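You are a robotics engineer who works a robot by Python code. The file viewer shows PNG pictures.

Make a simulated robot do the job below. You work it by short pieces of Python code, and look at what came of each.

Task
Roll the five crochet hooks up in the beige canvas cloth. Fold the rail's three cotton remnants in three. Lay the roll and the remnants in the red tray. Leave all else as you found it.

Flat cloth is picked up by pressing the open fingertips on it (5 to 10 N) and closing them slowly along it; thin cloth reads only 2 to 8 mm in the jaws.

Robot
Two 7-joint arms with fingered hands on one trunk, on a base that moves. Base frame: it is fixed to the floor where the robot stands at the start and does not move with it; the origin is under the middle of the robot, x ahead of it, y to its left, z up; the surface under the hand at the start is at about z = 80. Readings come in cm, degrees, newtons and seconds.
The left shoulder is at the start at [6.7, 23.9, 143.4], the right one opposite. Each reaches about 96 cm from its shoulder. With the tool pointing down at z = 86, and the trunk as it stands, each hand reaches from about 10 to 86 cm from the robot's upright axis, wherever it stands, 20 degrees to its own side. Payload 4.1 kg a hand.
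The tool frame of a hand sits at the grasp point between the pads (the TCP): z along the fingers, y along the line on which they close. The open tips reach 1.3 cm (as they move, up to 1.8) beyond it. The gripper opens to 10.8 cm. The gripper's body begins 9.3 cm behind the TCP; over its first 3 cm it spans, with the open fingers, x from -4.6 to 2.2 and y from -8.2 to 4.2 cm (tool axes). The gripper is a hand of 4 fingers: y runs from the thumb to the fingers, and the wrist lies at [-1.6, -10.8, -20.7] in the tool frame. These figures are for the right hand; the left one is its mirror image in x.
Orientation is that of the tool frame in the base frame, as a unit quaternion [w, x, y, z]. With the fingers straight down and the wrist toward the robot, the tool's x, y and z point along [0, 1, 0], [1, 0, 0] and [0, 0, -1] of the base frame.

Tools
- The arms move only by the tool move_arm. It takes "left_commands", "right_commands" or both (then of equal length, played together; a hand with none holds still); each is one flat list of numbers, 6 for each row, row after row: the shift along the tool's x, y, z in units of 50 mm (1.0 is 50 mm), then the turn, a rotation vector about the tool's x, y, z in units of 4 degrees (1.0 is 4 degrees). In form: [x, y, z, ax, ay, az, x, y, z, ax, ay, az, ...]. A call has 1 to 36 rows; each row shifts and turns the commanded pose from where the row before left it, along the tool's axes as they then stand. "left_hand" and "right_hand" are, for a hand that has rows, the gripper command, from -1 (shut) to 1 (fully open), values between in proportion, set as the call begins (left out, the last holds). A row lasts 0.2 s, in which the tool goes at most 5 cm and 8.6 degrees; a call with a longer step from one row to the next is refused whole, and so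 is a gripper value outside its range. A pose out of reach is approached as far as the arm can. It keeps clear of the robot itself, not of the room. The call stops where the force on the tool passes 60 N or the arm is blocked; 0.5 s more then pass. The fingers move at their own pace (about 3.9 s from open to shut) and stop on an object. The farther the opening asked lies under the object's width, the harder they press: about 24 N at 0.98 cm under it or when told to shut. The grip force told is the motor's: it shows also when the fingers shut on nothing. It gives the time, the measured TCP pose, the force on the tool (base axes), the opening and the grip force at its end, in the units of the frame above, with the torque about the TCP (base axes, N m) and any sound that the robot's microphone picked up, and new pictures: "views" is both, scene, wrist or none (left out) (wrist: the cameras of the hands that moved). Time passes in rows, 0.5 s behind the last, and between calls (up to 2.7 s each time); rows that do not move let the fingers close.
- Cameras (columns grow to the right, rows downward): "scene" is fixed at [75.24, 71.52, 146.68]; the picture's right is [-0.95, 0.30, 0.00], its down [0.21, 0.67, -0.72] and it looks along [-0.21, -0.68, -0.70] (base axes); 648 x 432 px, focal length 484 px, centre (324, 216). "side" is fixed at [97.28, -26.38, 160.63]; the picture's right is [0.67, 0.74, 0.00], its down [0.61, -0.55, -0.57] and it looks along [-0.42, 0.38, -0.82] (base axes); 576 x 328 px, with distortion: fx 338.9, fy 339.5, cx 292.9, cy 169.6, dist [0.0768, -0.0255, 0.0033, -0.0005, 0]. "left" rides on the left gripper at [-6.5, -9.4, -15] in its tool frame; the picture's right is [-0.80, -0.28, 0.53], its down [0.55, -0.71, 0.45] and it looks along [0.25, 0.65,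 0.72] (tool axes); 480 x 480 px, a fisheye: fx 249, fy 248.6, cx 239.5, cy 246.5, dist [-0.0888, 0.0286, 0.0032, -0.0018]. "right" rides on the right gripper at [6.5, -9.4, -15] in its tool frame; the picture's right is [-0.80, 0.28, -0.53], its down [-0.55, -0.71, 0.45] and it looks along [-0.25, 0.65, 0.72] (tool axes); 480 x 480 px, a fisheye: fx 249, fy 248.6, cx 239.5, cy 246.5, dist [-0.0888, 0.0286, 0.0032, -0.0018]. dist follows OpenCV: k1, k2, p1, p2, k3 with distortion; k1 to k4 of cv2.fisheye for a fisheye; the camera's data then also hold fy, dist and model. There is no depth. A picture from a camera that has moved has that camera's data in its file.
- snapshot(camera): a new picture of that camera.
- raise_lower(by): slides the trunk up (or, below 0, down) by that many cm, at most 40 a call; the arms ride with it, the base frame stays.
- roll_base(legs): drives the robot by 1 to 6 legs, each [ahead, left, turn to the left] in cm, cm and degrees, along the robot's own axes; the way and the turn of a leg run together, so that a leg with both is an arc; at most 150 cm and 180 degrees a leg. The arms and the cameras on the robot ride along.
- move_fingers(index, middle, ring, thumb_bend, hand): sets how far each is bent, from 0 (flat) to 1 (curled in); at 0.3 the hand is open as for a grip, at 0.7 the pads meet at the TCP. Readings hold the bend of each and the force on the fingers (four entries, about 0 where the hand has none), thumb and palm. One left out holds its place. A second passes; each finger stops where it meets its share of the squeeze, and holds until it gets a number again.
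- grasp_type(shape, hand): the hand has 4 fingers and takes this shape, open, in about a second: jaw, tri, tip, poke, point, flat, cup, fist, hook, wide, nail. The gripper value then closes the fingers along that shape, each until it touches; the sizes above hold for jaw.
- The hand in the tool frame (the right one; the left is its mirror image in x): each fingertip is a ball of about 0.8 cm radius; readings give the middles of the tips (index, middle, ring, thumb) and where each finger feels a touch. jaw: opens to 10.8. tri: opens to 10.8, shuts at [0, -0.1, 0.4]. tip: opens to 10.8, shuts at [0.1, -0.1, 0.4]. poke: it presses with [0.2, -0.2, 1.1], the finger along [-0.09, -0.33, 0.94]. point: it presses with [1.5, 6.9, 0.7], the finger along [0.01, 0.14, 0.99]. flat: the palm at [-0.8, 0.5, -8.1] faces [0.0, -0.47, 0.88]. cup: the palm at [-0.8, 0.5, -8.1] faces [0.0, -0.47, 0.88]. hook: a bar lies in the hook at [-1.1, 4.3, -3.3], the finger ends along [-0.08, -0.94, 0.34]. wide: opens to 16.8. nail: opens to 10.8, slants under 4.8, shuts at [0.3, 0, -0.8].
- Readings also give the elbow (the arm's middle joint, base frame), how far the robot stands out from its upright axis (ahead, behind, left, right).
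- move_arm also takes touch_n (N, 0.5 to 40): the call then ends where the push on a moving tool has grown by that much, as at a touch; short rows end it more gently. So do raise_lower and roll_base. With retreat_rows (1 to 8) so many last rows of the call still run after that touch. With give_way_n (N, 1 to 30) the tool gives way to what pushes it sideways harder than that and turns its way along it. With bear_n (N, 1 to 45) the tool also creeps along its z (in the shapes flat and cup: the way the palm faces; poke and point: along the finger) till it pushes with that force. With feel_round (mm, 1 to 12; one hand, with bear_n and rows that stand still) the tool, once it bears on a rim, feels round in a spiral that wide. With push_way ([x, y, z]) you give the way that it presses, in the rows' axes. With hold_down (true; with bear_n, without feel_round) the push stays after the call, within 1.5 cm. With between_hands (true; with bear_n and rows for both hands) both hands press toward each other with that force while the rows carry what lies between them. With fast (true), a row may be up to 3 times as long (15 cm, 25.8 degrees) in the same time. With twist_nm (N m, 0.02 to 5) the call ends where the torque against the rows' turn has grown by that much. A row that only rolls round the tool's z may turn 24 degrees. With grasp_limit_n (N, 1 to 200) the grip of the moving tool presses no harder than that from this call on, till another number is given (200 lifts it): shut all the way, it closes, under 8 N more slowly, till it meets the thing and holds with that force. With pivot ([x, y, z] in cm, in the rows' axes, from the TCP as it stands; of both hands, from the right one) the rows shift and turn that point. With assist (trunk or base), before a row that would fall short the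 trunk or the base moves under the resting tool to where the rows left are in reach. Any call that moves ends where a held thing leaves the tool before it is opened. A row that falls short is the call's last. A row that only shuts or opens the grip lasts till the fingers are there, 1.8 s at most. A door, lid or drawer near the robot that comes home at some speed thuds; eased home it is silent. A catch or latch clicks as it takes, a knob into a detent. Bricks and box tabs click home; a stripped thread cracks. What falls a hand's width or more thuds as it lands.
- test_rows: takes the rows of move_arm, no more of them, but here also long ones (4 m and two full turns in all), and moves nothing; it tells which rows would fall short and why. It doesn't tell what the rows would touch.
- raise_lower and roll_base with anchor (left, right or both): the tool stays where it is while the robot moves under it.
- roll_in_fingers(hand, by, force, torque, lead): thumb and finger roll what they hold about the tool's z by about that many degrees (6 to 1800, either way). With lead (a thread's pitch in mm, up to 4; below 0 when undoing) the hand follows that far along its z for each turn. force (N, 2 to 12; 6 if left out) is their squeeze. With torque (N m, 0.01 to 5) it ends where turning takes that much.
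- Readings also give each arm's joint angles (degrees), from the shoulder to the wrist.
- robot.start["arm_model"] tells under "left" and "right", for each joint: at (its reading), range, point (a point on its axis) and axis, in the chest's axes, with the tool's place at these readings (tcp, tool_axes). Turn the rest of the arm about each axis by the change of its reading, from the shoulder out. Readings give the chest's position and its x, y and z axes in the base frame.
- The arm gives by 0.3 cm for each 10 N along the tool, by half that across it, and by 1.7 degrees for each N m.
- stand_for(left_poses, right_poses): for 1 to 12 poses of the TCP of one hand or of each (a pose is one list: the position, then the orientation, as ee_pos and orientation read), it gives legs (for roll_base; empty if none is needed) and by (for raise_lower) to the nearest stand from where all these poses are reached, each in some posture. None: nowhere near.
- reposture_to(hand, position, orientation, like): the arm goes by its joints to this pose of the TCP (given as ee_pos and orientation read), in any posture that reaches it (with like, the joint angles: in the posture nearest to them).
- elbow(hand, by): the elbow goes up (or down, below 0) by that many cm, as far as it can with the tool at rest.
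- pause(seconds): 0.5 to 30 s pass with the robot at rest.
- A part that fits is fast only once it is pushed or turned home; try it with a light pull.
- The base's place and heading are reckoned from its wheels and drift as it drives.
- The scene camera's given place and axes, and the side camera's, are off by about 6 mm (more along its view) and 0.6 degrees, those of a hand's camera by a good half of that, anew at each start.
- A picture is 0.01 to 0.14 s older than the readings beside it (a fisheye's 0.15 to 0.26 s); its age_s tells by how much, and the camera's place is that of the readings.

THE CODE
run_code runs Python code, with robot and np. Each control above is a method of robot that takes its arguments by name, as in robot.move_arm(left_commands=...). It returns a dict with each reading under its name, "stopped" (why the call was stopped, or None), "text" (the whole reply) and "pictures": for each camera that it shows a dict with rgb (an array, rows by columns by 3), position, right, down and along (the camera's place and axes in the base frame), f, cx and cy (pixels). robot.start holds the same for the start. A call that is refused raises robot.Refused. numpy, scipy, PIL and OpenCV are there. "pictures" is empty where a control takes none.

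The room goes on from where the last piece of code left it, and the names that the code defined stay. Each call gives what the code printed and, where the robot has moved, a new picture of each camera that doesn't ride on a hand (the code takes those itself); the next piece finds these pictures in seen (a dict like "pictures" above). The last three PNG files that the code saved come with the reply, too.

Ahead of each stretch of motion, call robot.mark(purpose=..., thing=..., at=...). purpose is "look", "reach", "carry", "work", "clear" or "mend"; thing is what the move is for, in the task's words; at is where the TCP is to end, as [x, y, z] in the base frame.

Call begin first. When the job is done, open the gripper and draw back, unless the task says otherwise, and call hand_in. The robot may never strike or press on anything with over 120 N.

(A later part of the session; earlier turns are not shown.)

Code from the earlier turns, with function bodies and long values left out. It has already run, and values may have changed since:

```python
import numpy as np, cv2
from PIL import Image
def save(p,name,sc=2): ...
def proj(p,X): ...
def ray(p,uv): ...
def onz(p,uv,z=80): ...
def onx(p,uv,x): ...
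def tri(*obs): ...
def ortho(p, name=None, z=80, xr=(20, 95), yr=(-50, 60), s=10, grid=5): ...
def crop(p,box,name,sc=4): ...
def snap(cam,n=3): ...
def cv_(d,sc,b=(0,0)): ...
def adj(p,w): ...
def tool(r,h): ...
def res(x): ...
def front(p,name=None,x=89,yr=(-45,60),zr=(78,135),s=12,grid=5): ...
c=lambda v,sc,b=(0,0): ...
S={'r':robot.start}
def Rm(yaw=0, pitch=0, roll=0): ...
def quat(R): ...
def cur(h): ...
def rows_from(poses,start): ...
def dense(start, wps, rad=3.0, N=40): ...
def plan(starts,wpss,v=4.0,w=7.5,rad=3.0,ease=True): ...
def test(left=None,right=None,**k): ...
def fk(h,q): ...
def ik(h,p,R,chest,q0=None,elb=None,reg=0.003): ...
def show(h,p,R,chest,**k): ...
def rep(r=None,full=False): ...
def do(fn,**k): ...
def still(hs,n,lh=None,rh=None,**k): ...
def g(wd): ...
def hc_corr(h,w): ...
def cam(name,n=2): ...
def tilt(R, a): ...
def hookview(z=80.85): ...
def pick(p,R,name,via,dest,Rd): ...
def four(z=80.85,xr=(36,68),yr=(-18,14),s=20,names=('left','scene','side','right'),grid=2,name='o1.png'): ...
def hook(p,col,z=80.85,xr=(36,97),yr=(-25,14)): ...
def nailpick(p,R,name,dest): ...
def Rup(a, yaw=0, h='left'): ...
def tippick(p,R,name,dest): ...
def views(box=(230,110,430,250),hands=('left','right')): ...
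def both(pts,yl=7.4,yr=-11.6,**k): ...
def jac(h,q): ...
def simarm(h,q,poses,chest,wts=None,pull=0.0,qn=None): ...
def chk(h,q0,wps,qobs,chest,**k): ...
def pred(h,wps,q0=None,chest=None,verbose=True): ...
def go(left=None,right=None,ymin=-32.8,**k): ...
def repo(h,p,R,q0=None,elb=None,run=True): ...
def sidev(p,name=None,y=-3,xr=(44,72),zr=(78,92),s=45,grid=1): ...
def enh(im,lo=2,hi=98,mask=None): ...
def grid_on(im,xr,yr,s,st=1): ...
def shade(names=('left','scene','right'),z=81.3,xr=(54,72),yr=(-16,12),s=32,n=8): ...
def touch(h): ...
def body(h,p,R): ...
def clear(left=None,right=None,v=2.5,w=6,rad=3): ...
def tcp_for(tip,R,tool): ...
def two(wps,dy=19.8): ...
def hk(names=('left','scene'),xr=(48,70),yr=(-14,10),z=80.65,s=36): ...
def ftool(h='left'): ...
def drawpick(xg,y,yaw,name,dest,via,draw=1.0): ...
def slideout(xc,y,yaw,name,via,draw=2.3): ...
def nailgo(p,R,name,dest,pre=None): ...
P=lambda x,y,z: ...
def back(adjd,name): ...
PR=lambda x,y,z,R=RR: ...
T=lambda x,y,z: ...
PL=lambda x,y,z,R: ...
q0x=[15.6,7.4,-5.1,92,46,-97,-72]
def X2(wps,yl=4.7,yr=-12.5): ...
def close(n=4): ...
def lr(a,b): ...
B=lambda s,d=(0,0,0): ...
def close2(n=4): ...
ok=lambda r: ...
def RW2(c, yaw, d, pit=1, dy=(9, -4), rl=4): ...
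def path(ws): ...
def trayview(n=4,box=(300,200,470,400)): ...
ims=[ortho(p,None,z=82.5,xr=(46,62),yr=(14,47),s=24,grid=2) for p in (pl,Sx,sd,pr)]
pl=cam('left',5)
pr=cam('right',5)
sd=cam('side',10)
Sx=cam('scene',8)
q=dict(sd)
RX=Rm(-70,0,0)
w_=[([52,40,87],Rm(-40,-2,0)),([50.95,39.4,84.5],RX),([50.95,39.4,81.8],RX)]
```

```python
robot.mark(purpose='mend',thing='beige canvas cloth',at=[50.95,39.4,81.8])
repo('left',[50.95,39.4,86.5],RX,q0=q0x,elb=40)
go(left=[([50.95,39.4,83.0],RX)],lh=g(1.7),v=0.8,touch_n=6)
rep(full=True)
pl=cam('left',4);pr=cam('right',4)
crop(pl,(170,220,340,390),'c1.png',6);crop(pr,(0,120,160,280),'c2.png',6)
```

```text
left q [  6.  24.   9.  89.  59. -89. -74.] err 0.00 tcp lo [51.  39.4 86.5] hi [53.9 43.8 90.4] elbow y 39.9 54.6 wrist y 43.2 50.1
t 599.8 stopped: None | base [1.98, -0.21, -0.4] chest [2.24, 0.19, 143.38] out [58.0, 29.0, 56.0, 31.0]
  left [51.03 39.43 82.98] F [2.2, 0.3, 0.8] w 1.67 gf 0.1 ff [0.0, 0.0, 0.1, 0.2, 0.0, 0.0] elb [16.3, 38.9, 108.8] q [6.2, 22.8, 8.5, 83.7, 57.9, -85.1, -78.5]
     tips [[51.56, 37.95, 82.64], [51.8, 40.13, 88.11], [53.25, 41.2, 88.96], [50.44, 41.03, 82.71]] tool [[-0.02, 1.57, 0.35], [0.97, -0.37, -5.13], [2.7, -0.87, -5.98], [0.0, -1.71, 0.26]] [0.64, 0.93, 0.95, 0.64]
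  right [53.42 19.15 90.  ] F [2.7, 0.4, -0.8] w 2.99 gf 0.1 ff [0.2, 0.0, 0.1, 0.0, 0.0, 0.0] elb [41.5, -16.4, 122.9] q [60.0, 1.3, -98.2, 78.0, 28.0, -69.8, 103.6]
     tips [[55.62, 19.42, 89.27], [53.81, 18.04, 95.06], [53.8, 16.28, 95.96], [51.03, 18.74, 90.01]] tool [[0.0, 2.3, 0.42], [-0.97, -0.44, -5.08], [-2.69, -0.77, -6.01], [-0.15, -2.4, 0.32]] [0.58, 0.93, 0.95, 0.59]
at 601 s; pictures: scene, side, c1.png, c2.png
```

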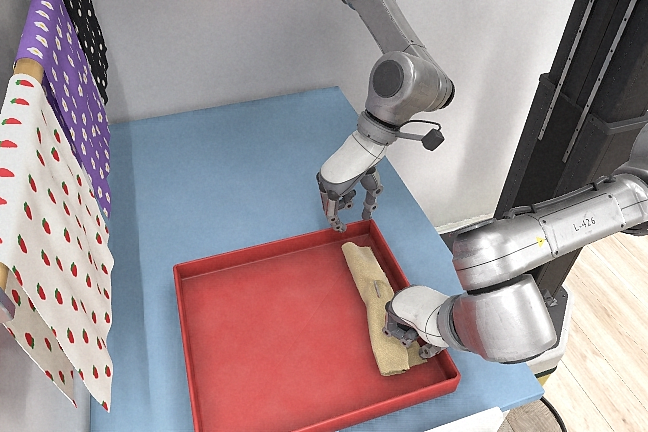

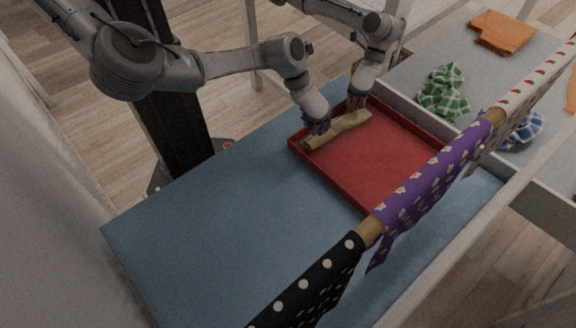

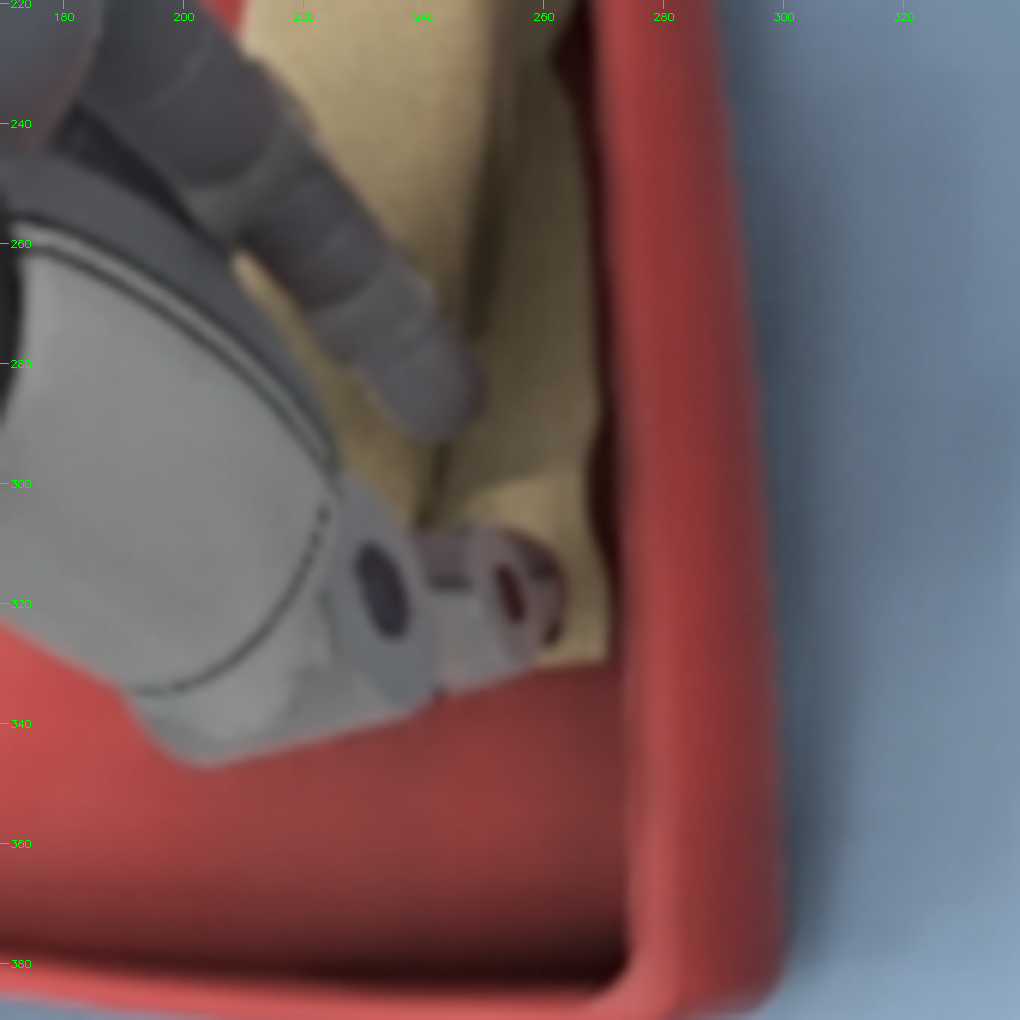

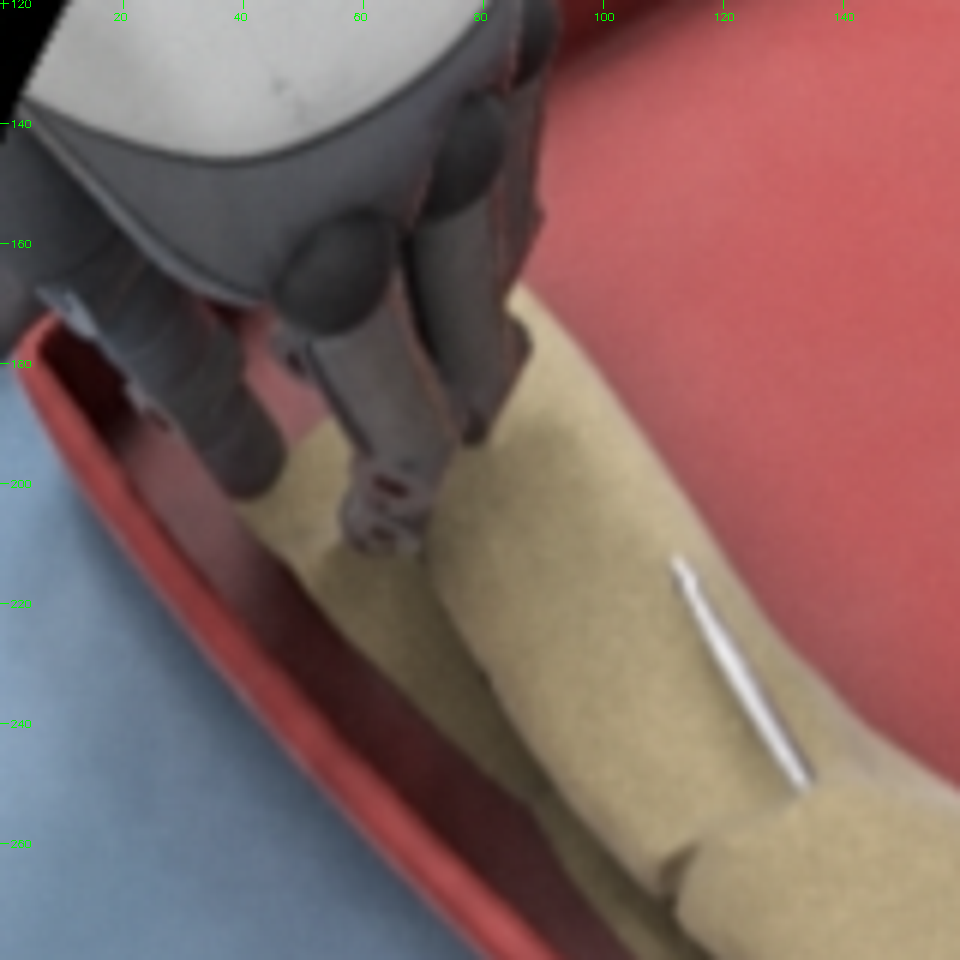

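```python
c=onz(pl,(270.5,329.5),80.6);print('corner',c,onz(pl,(267.5,295),80.6))
x0=c[0]+1.3;y0=c[1]-2.25
go(left=[([x0,y0,82.0],RX)],v=0.5,touch_n=6)
still(['left'],3,bear_n=4);rep(full=True)
still(['left'],1,lh=-1,grasp_limit_n=15,bear_n=4);rep()
if S['r']['left_grip_force']>10:
    p,_=cur('left')
    go(left=[(p+[0.2,0,2.5],RX),(p+[3,-0.5,9],RX)],v=0.9,rad=1.5)
    rep()
pl,pr,sd,Sx=trayview()
```

```text
corner [50.05918368 41.68574652 80.6       ] [50.24810054 38.58462091 80.6       ]
   > left_touch: [-, -, -, [-0.24, -2.12, 1.26]]
t 603.2 stopped: None | base [1.98, -0.21, -0.4] chest [2.16, 0.14, 143.4] out [58.0, 29.0, 56.0, 31.0]
  left [51.38 39.43 81.84] F [0.2, -0.4, 5.2] w 1.69 gf 0.0 ff [0.0, 0.0, 0.0, 0.1, 1.5, 0.0] elb [17.0, 38.81, 109.0] q [7.2, 22.8, 7.8, 80.6, 57.8, -83.6, -80.3]
     tips [[51.76, 37.96, 81.38], [52.14, 40.11, 86.97], [53.59, 41.17, 87.83], [50.8, 41.04, 81.58]] tool [[-0.15, 1.51, 0.46], [0.97, -0.37, -5.13], [2.7, -0.87, -5.98], [0.0, -1.71, 0.26]] [0.64, 0.93, 0.95, 0.64]
  right [53.38 19.12 90.03] F [2.5, 0.6, -1.2] w 2.99 gf 0.1 ff [0.1, 0.1, 0.0, 0.1, 0.1, 0.0] elb [41.5, -16.3, 122.9] q [60.0, 1.3, -98.2, 78.0, 28.0, -69.8, 103.6]
     tips [[55.58, 19.39, 89.3], [53.77, 18.01, 95.09], [53.76, 16.25, 95.99], [50.99, 18.71, 90.04]] tool [[0.0, 2.3, 0.42], [-0.97, -0.44, -5.08], [-2.69, -0.77, -6.01], [-0.15, -2.4, 0.32]] [0.58, 0.93, 0.95, 0.59]
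t 605.1 stopped: None | base [1.98, -0.21, -0.4] chest [2.22, 0.18, 143.38] out [58.0, 29.0, 56.0, 31.0]
  left [51.41 39.41 81.91] F [1.0, 0.9, 1.9] w 0.0 gf 15.3 ff [0.0, 0.0, 0.0, 0.1, 0.0, 0.1] elb [16.9, 38.8, 108.9] q [7.1, 22.7, 7.8, 80.9, 57.8, -83.7, -80.1]
  right [53.44 19.14 90.03] F [2.2, 0.3, -0.9] w 2.99 gf 0.0 ff [0.0, 0.0, 0.0, 0.1, 0.1, 0.1] elb [41.5, -16.4, 122.9] q [60.0, 1.3, -98.2, 78.0, 28.0, -69.8, 103.5]
t 608.2 stopped: None | base [1.98, -0.21, -0.4] chest [2.27, 0.2, 143.38] out [58.0, 29.0, 55.0, 31.0]
  left [54.31 38.88 90.8 ] F [1.1, 2.2, -3.2] w 0.0 gf 15.1 ff [0.1, 0.1, 0.1, 0.0, 0.0, 0.0] elb [18.8, 40.3, 110.1] q [9.8, 25.4, 8.5, 91.5, 59.4, -92.3, -68.8]
  right [53.45 19.16 90.01] F [2.2, 0.4, -0.9] w 2.99 gf 0.1 ff [0.0, 0.0, 0.0, 0.0, 0.0, 0.0] elb [41.5, -16.4, 122.9] q [60.0, 1.3, -98.2, 78.0, 28.0, -69.8, 103.6]
at 610 s; pictures: scene, side, l.png, c2.png, c1.png
```

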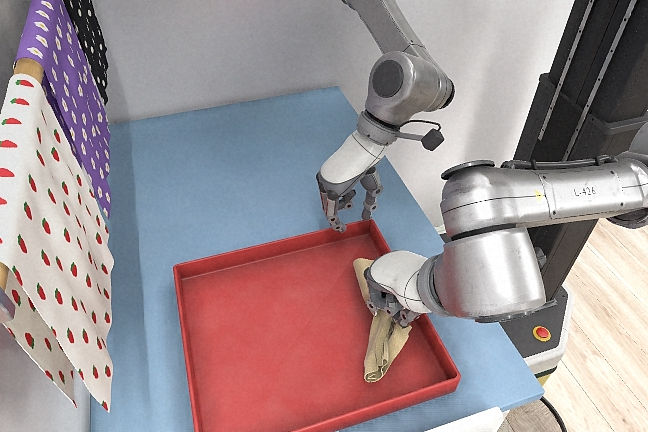

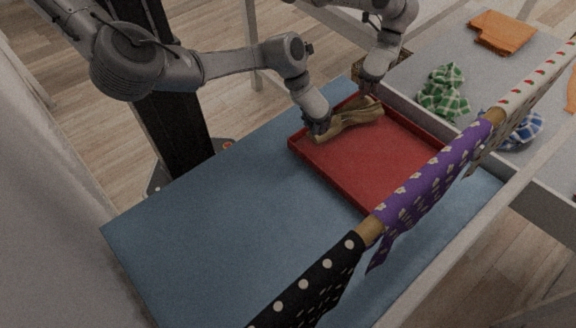

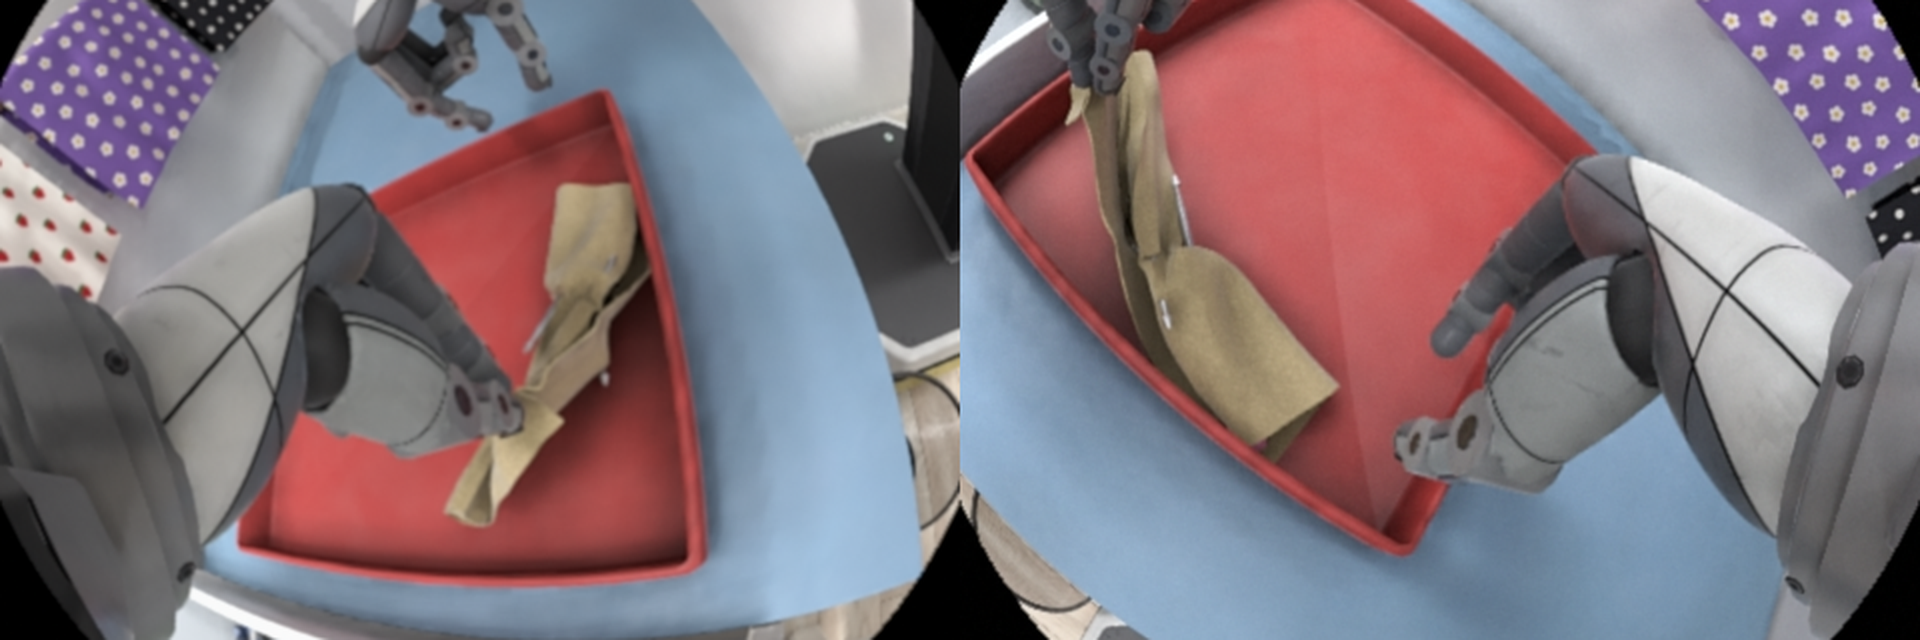

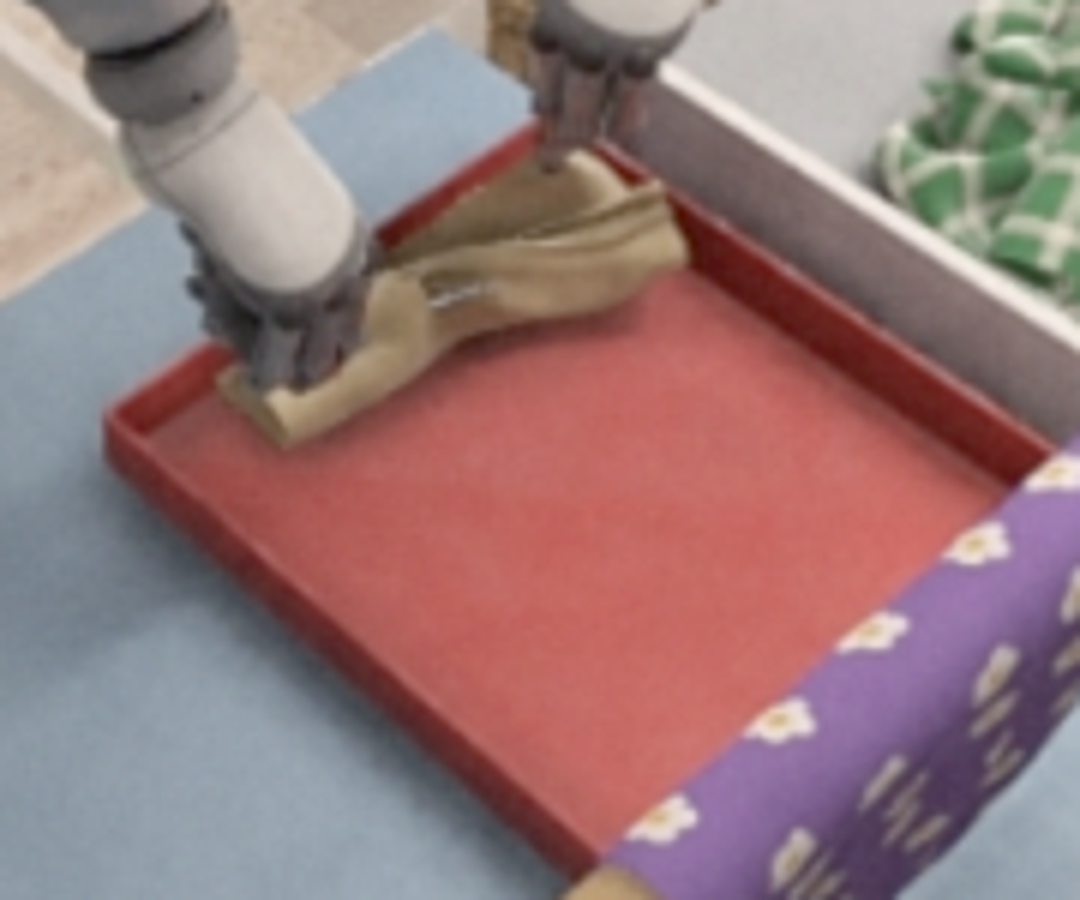

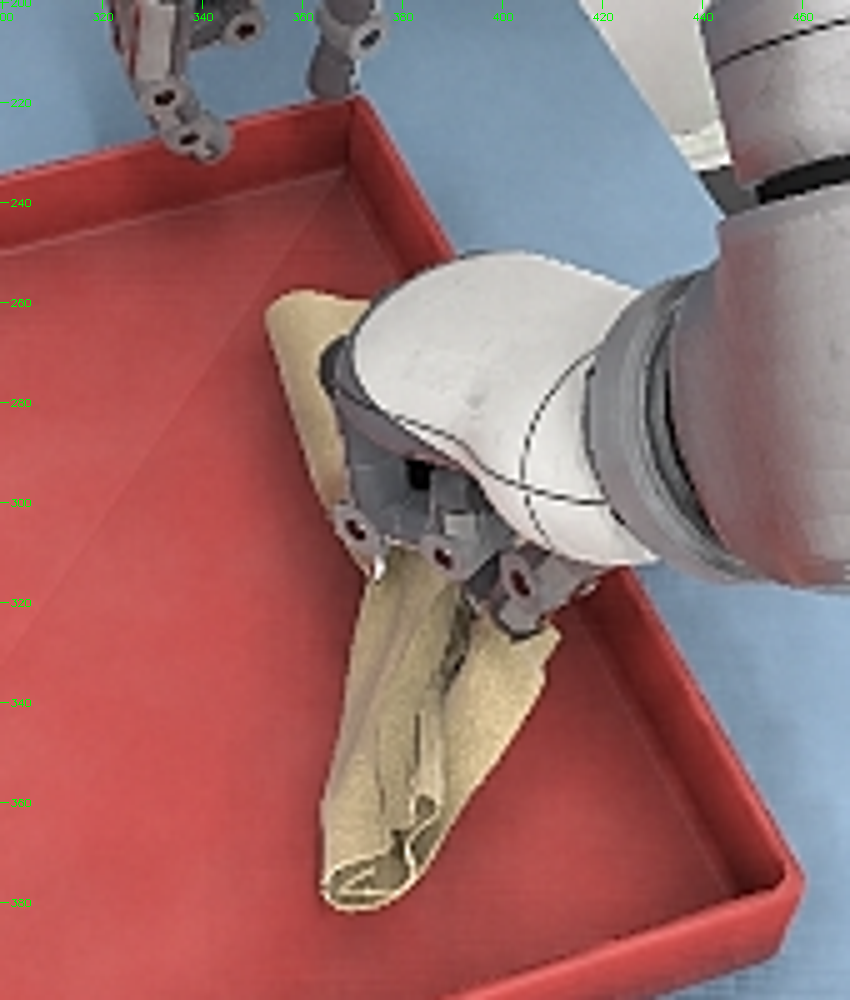

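```python
robot.mark(purpose='mend',thing='beige canvas cloth',at=[62,36,100])
go(left=[([58,38,95],RX),([62.5,36,100],Rm(-55,0,0))],v=1.0,rad=2)
rep()
def trayview2(n=4):
    pl=cam('left',n);pr=cam('right',n);sd=cam('side',n+2);Sx=cam('scene',n)
    save(np.hstack([pl['rgb'],pr['rgb']]),'l.png',2)
    Image.fromarray(np.clip((sd['rgb'][50:200,270:450]/255.)**0.7*330,0,255).astype(np.uint8)).resize((1080,900),Image.BICUBIC).save('c2.png')
    crop(Sx,(220,190,460,400),'c1.png',4);return pl,pr,sd,Sx
pl,pr,sd,Sx=trayview2()
```

```text
t 613.1 stopped: None | base [1.98, -0.21, -0.4] chest [2.32, 0.18, 143.42] out [67.0, 29.0, 51.0, 31.0]
  left [62.49 35.92 99.97] F [0.3, 2.0, -1.9] w 0.0 gf 14.5 ff [0.1, 0.0, 0.0, 0.0, 0.0, 0.0] elb [25.0, 38.3, 111.6] q [19.2, 23.2, 9.2, 95.5, 52.0, -93.3, -48.0]
  right [53.46 19.16 90.  ] F [2.2, 0.4, -0.9] w 2.99 gf 0.0 ff [0.0, 0.1, 0.0, 0.0, 0.1, 0.0] elb [41.5, -16.3, 122.9] q [60.0, 1.2, -98.2, 78.0, 28.0, -69.8, 103.6]
at 614 s; pictures: scene, side, l.png, c2.png, c1.png
```

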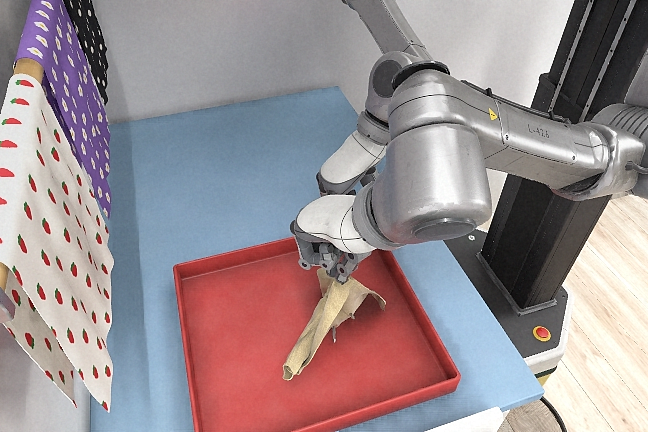

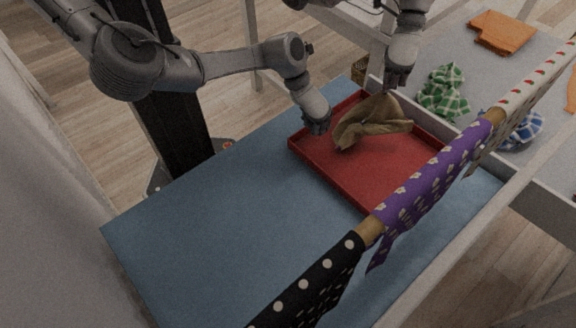

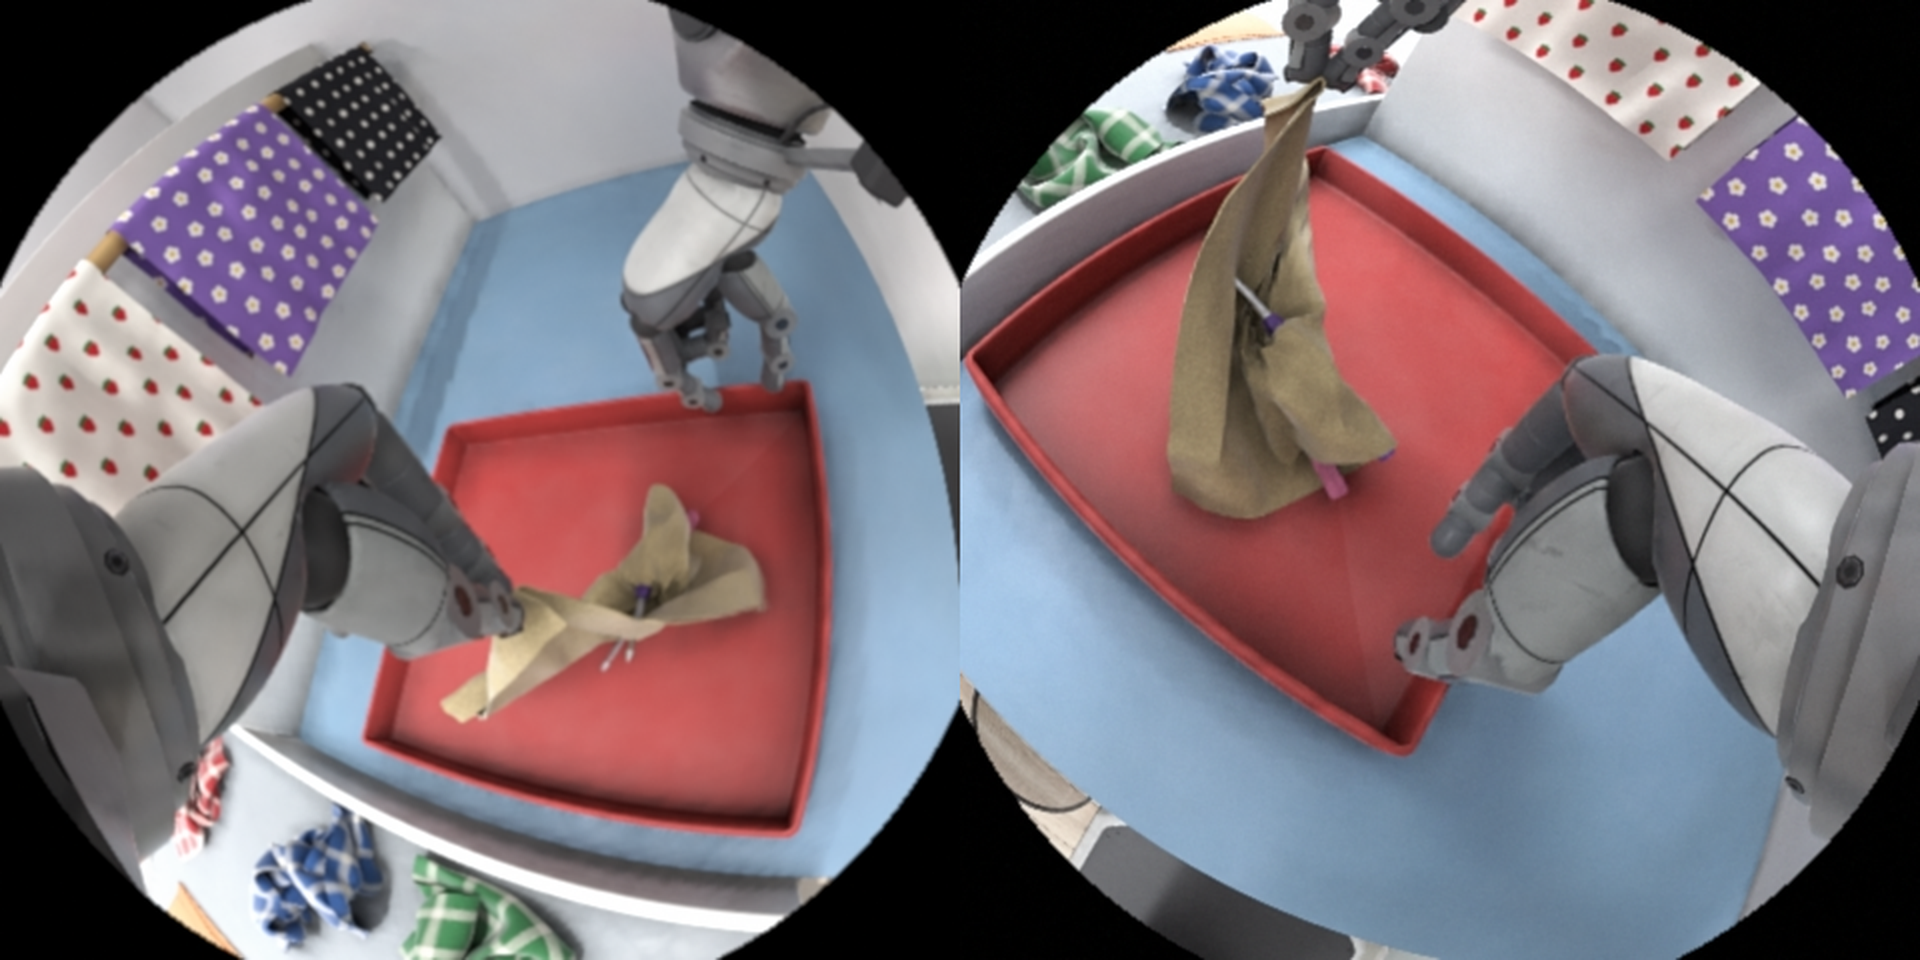

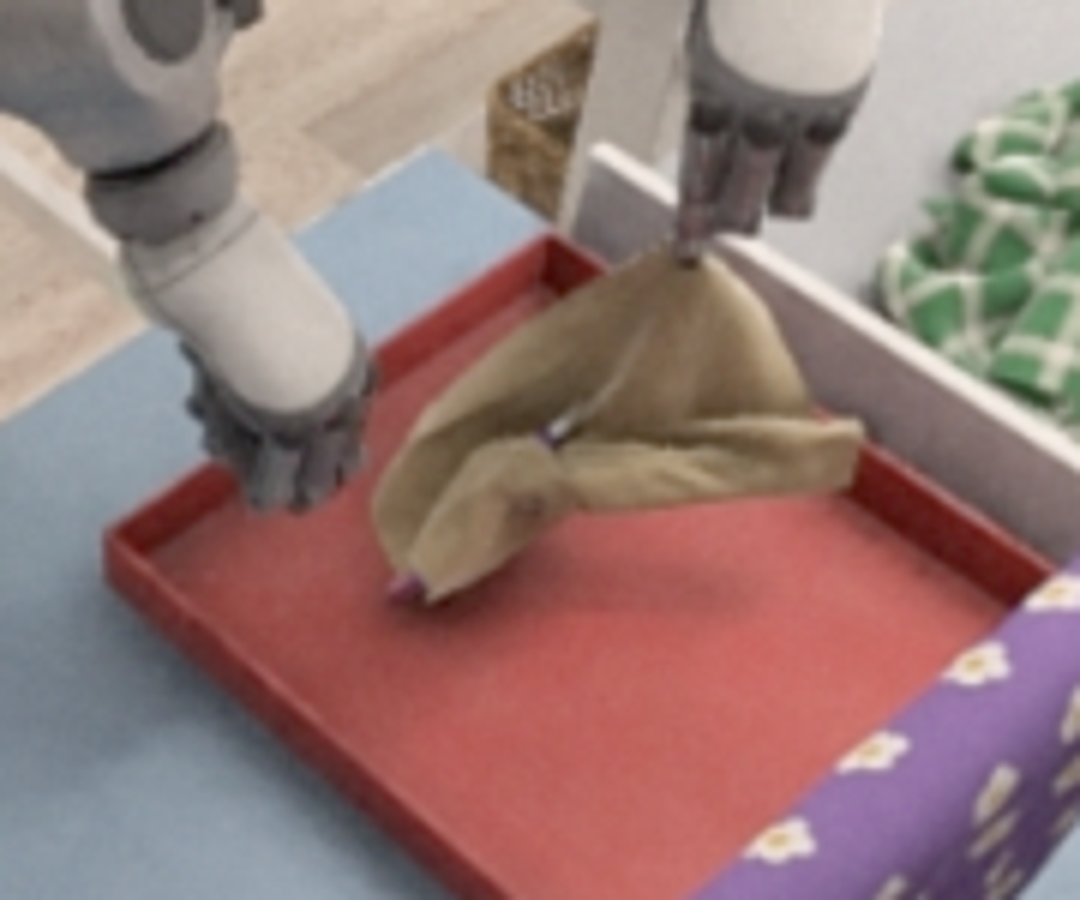

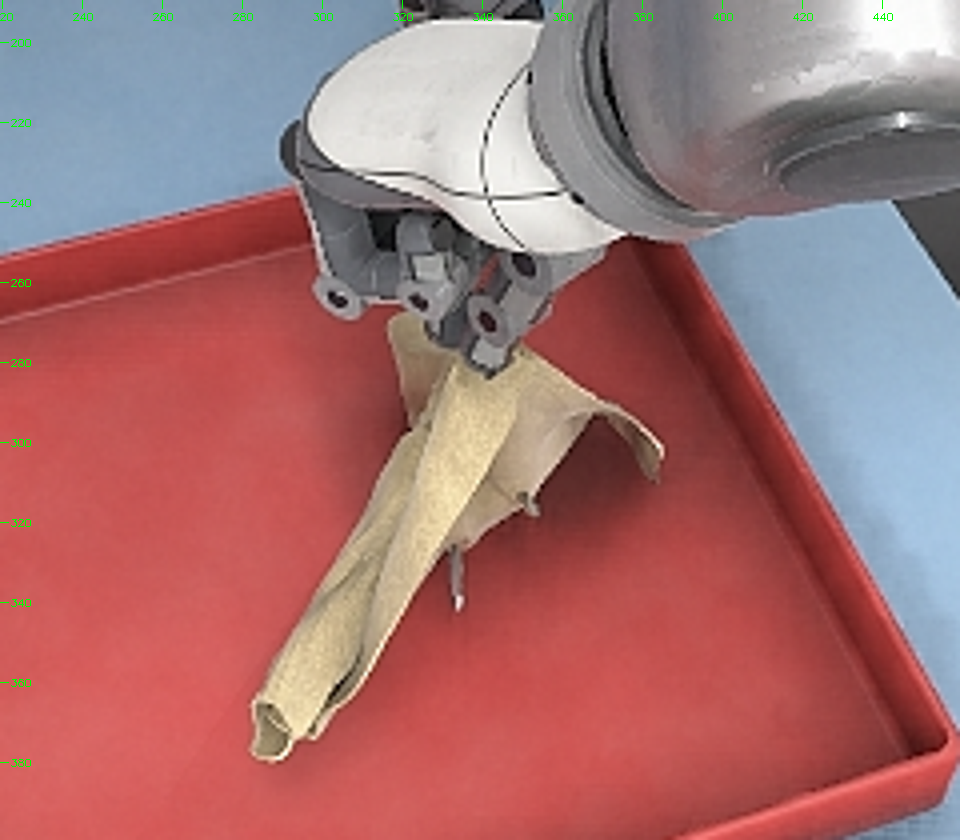

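```python
pl=cam('left',4);pr=cam('right',4);sd=cam('side',8);Sx=cam('scene',4)
crop(pr,(95,110,235,270),'c1.png',7);crop(pl,(280,230,400,345),'c2.png',8)
q=dict(sd);q['rgb']=np.clip((sd['rgb']/255.)**0.7*330,0,255).astype(np.uint8);crop(q,(325,105,420,160),'l.png',12)
```

```text
at 614 s; pictures: c1.png, c2.png, l.png
```

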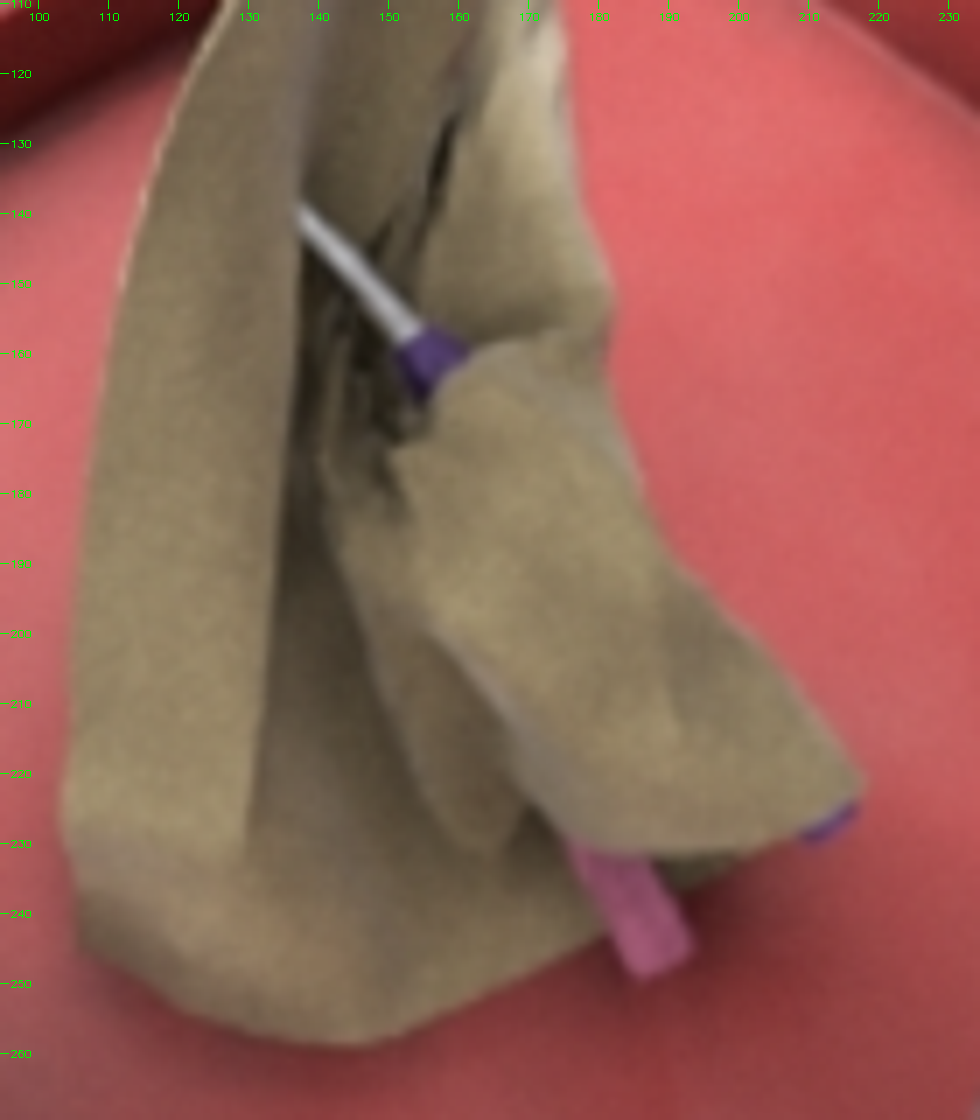

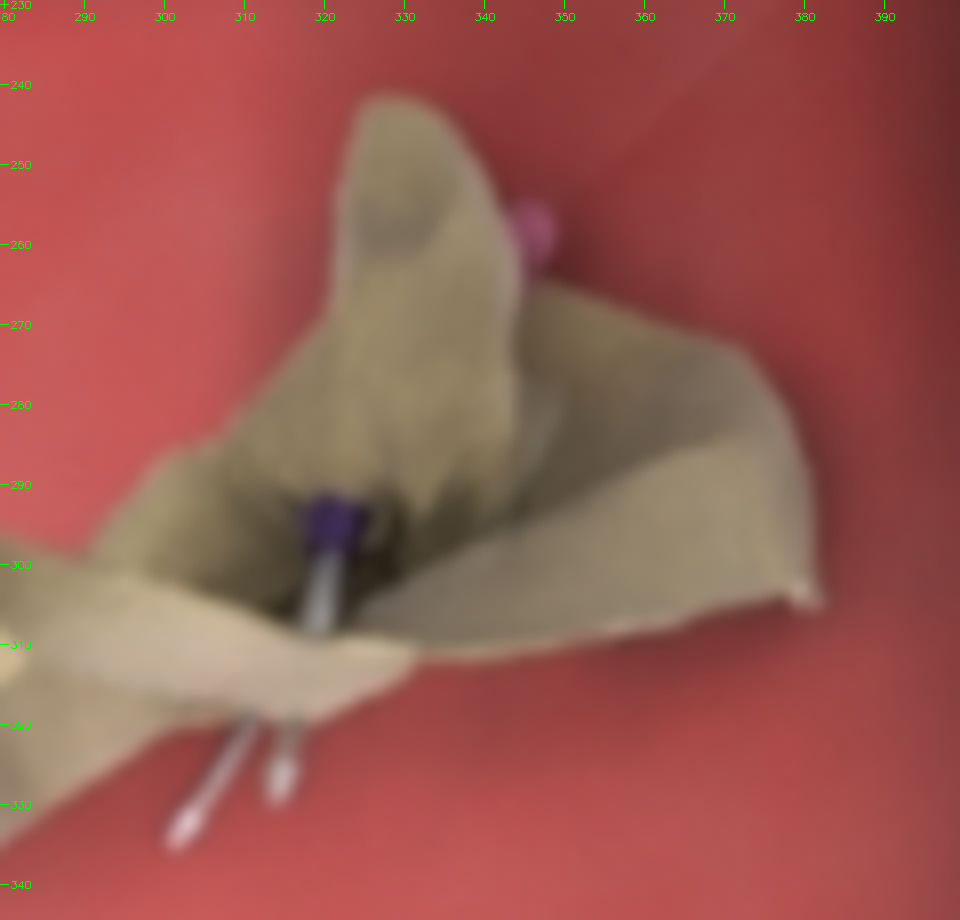

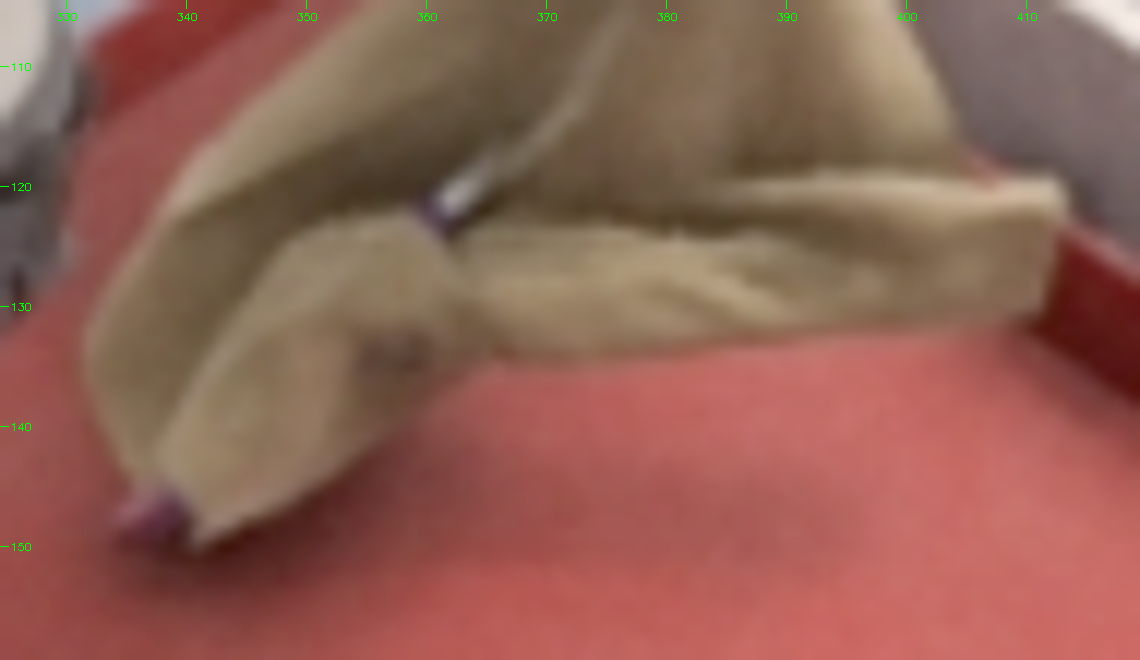

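```python
pe,e=tri((pr,(189.5,246.5)),(pl,(346,257.5)),(sd,(336,148)));print('pink end',pe,e)
pt_,e=tri((pl,(301.5,335)),(Sx,(334,341)));print('long tip',pt_,e,np.linalg.norm(pt_-pe))
t2,e=tri((pl,(314,329.5)),(Sx,(353.5,318)));print('short tip',t2,e)
pn,e=tri((pr,(153.5,158.5)),(pl,(321,298)),(sd,(361.3,121.8)));print('purple nose',pn,e)
ue,e=tri((pr,(213,227)),(sd,(338.7,147)));print('purple end',ue,e,np.linalg.norm(ue-pn),np.linalg.norm(ue-t2))
print('left mouth',tri((pl,(228,355)),(Sx,(287,372)),(sd,(412,124))))
a=(pt_-pe)/np.linalg.norm(pt_-pe);print(a,[proj(pr,pe+a*s).round(0) for s in(1,2,3)])
```

```text
pink end [58.57 24.16 81.24] [0.16, 0.07, 0.17]
long tip [62.69 36.71 85.17] [0.0, 0.0] 13.781211848019755
short tip [59.83 36.43 89.27] [0.02, 0.02]
purple nose [59.95 32.37 87.82] [0.09, 0.09, 0.03]
purple end [60.39 23.35 84.19] [0.09, 0.09] 9.732980016418399 14.04301961830147
left mouth (array([70.57, 41.2 , 89.07]), [0.1, 0.06, 0.07])
[0.29895774 0.91066012 0.28517086] [array([186., 237.]), array([182., 229.]), array([178., 221.])]
at 614 s; pictures: none, as the robot has not moved
```

```python
RP=Rm(-14,0,20);pcT=np.array([0.0,0,0.33])
gp=pe+a*0.95;gp[2]=81.55
ah=np.array([a[0],a[1],0]);ah/=np.linalg.norm(ah)
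T_=lambda p:(tcp_for(p,RP,pcT),RP)
w_=[T_(gp-ah*4.0+[0,0,5.5]),T_(gp-ah*3.2+[0.2,0,0.6]),T_(gp-ah*1.9+[0.2,0,0.1])]
clear(None,w_);pred('right',w_);print(test(None,w_)['text'][:300])
robot.mark(purpose='mend',thing='pink crochet hook',at=[float(v) for v in gp])
go(right=w_,rh=g(2.8),v=1.3,w=5,rad=1.0,touch_n=7)
rep(full=True)
pl=cam('left',3);pr=cam('right',3)
crop(pr,(140,190,320,370),'c1.png',6);crop(pl,(280,200,400,320),'c2.png',8)
```

```text
clear [13.2 13.3 13.4 13.5 13.4 13.3 12.9 12.3]
right q [  47.  -11. -100.   43.    6.  -52.  132.] elbow [ 33.9 -10.  116.7] elbow y range -16.3 -10.0 zmin 116.6 wrist y 15.3 17.4 zmin 100.9
every row is in reach
right fingertips at the last pose, as now bent (base frame): [[60.7, 22.6, 81.7], [57.4, 20.6, 86.5], [56.6, 18.8, 86.8], [56.1, 23.7, 81.7]]
t 618.6 stopped: None | base [1.98, -0.21, -0.4] chest [2.28, 0.24, 143.39] out [67.0, 29.0, 51.0, 32.0]
  left [62.48 35.95 99.97] F [0.5, 1.9, -1.4] w 0.0 gf 14.8 ff [0.1, 0.0, 0.1, 0.0, 0.0, 0.0] elb [25.1, 38.3, 111.5] q [19.2, 23.2, 9.2, 95.5, 51.9, -93.4, -48.0]
     tips [[62.65, 35.4, 99.47], [63.11, 36.66, 106.24], [64.5, 37.92, 107.08], [62.08, 36.44, 99.58]] tool [[-0.17, 0.55, 0.5], [0.92, -0.22, -6.27], [2.78, -0.46, -7.11], [-0.05, -0.63, 0.39]] [0.66, 1.0, 1.0, 0.7]
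  right [58.42 23.08 82.03] F [1.6, -2.8, -0.2] w 2.82 gf 0.1 ff [0.0, 0.1, 0.0, 0.0, 0.0, 0.1] elb [34.3, -10.5, 117.3] q [49.0, -10.9, -102.5, 45.0, 8.5, -52.3, 134.1]
     tips [[60.61, 22.64, 81.62], [57.36, 20.63, 86.48], [56.57, 18.83, 86.77], [56.2, 23.69, 81.71]] tool [[-0.04, 2.23, 0.42], [-0.97, -0.44, -5.08], [-2.69, -0.77, -6.01], [-0.06, -2.3, 0.32]] [0.58, 0.93, 0.95, 0.6]
at 619 s; pictures: scene, side, c1.png, c2.png
```

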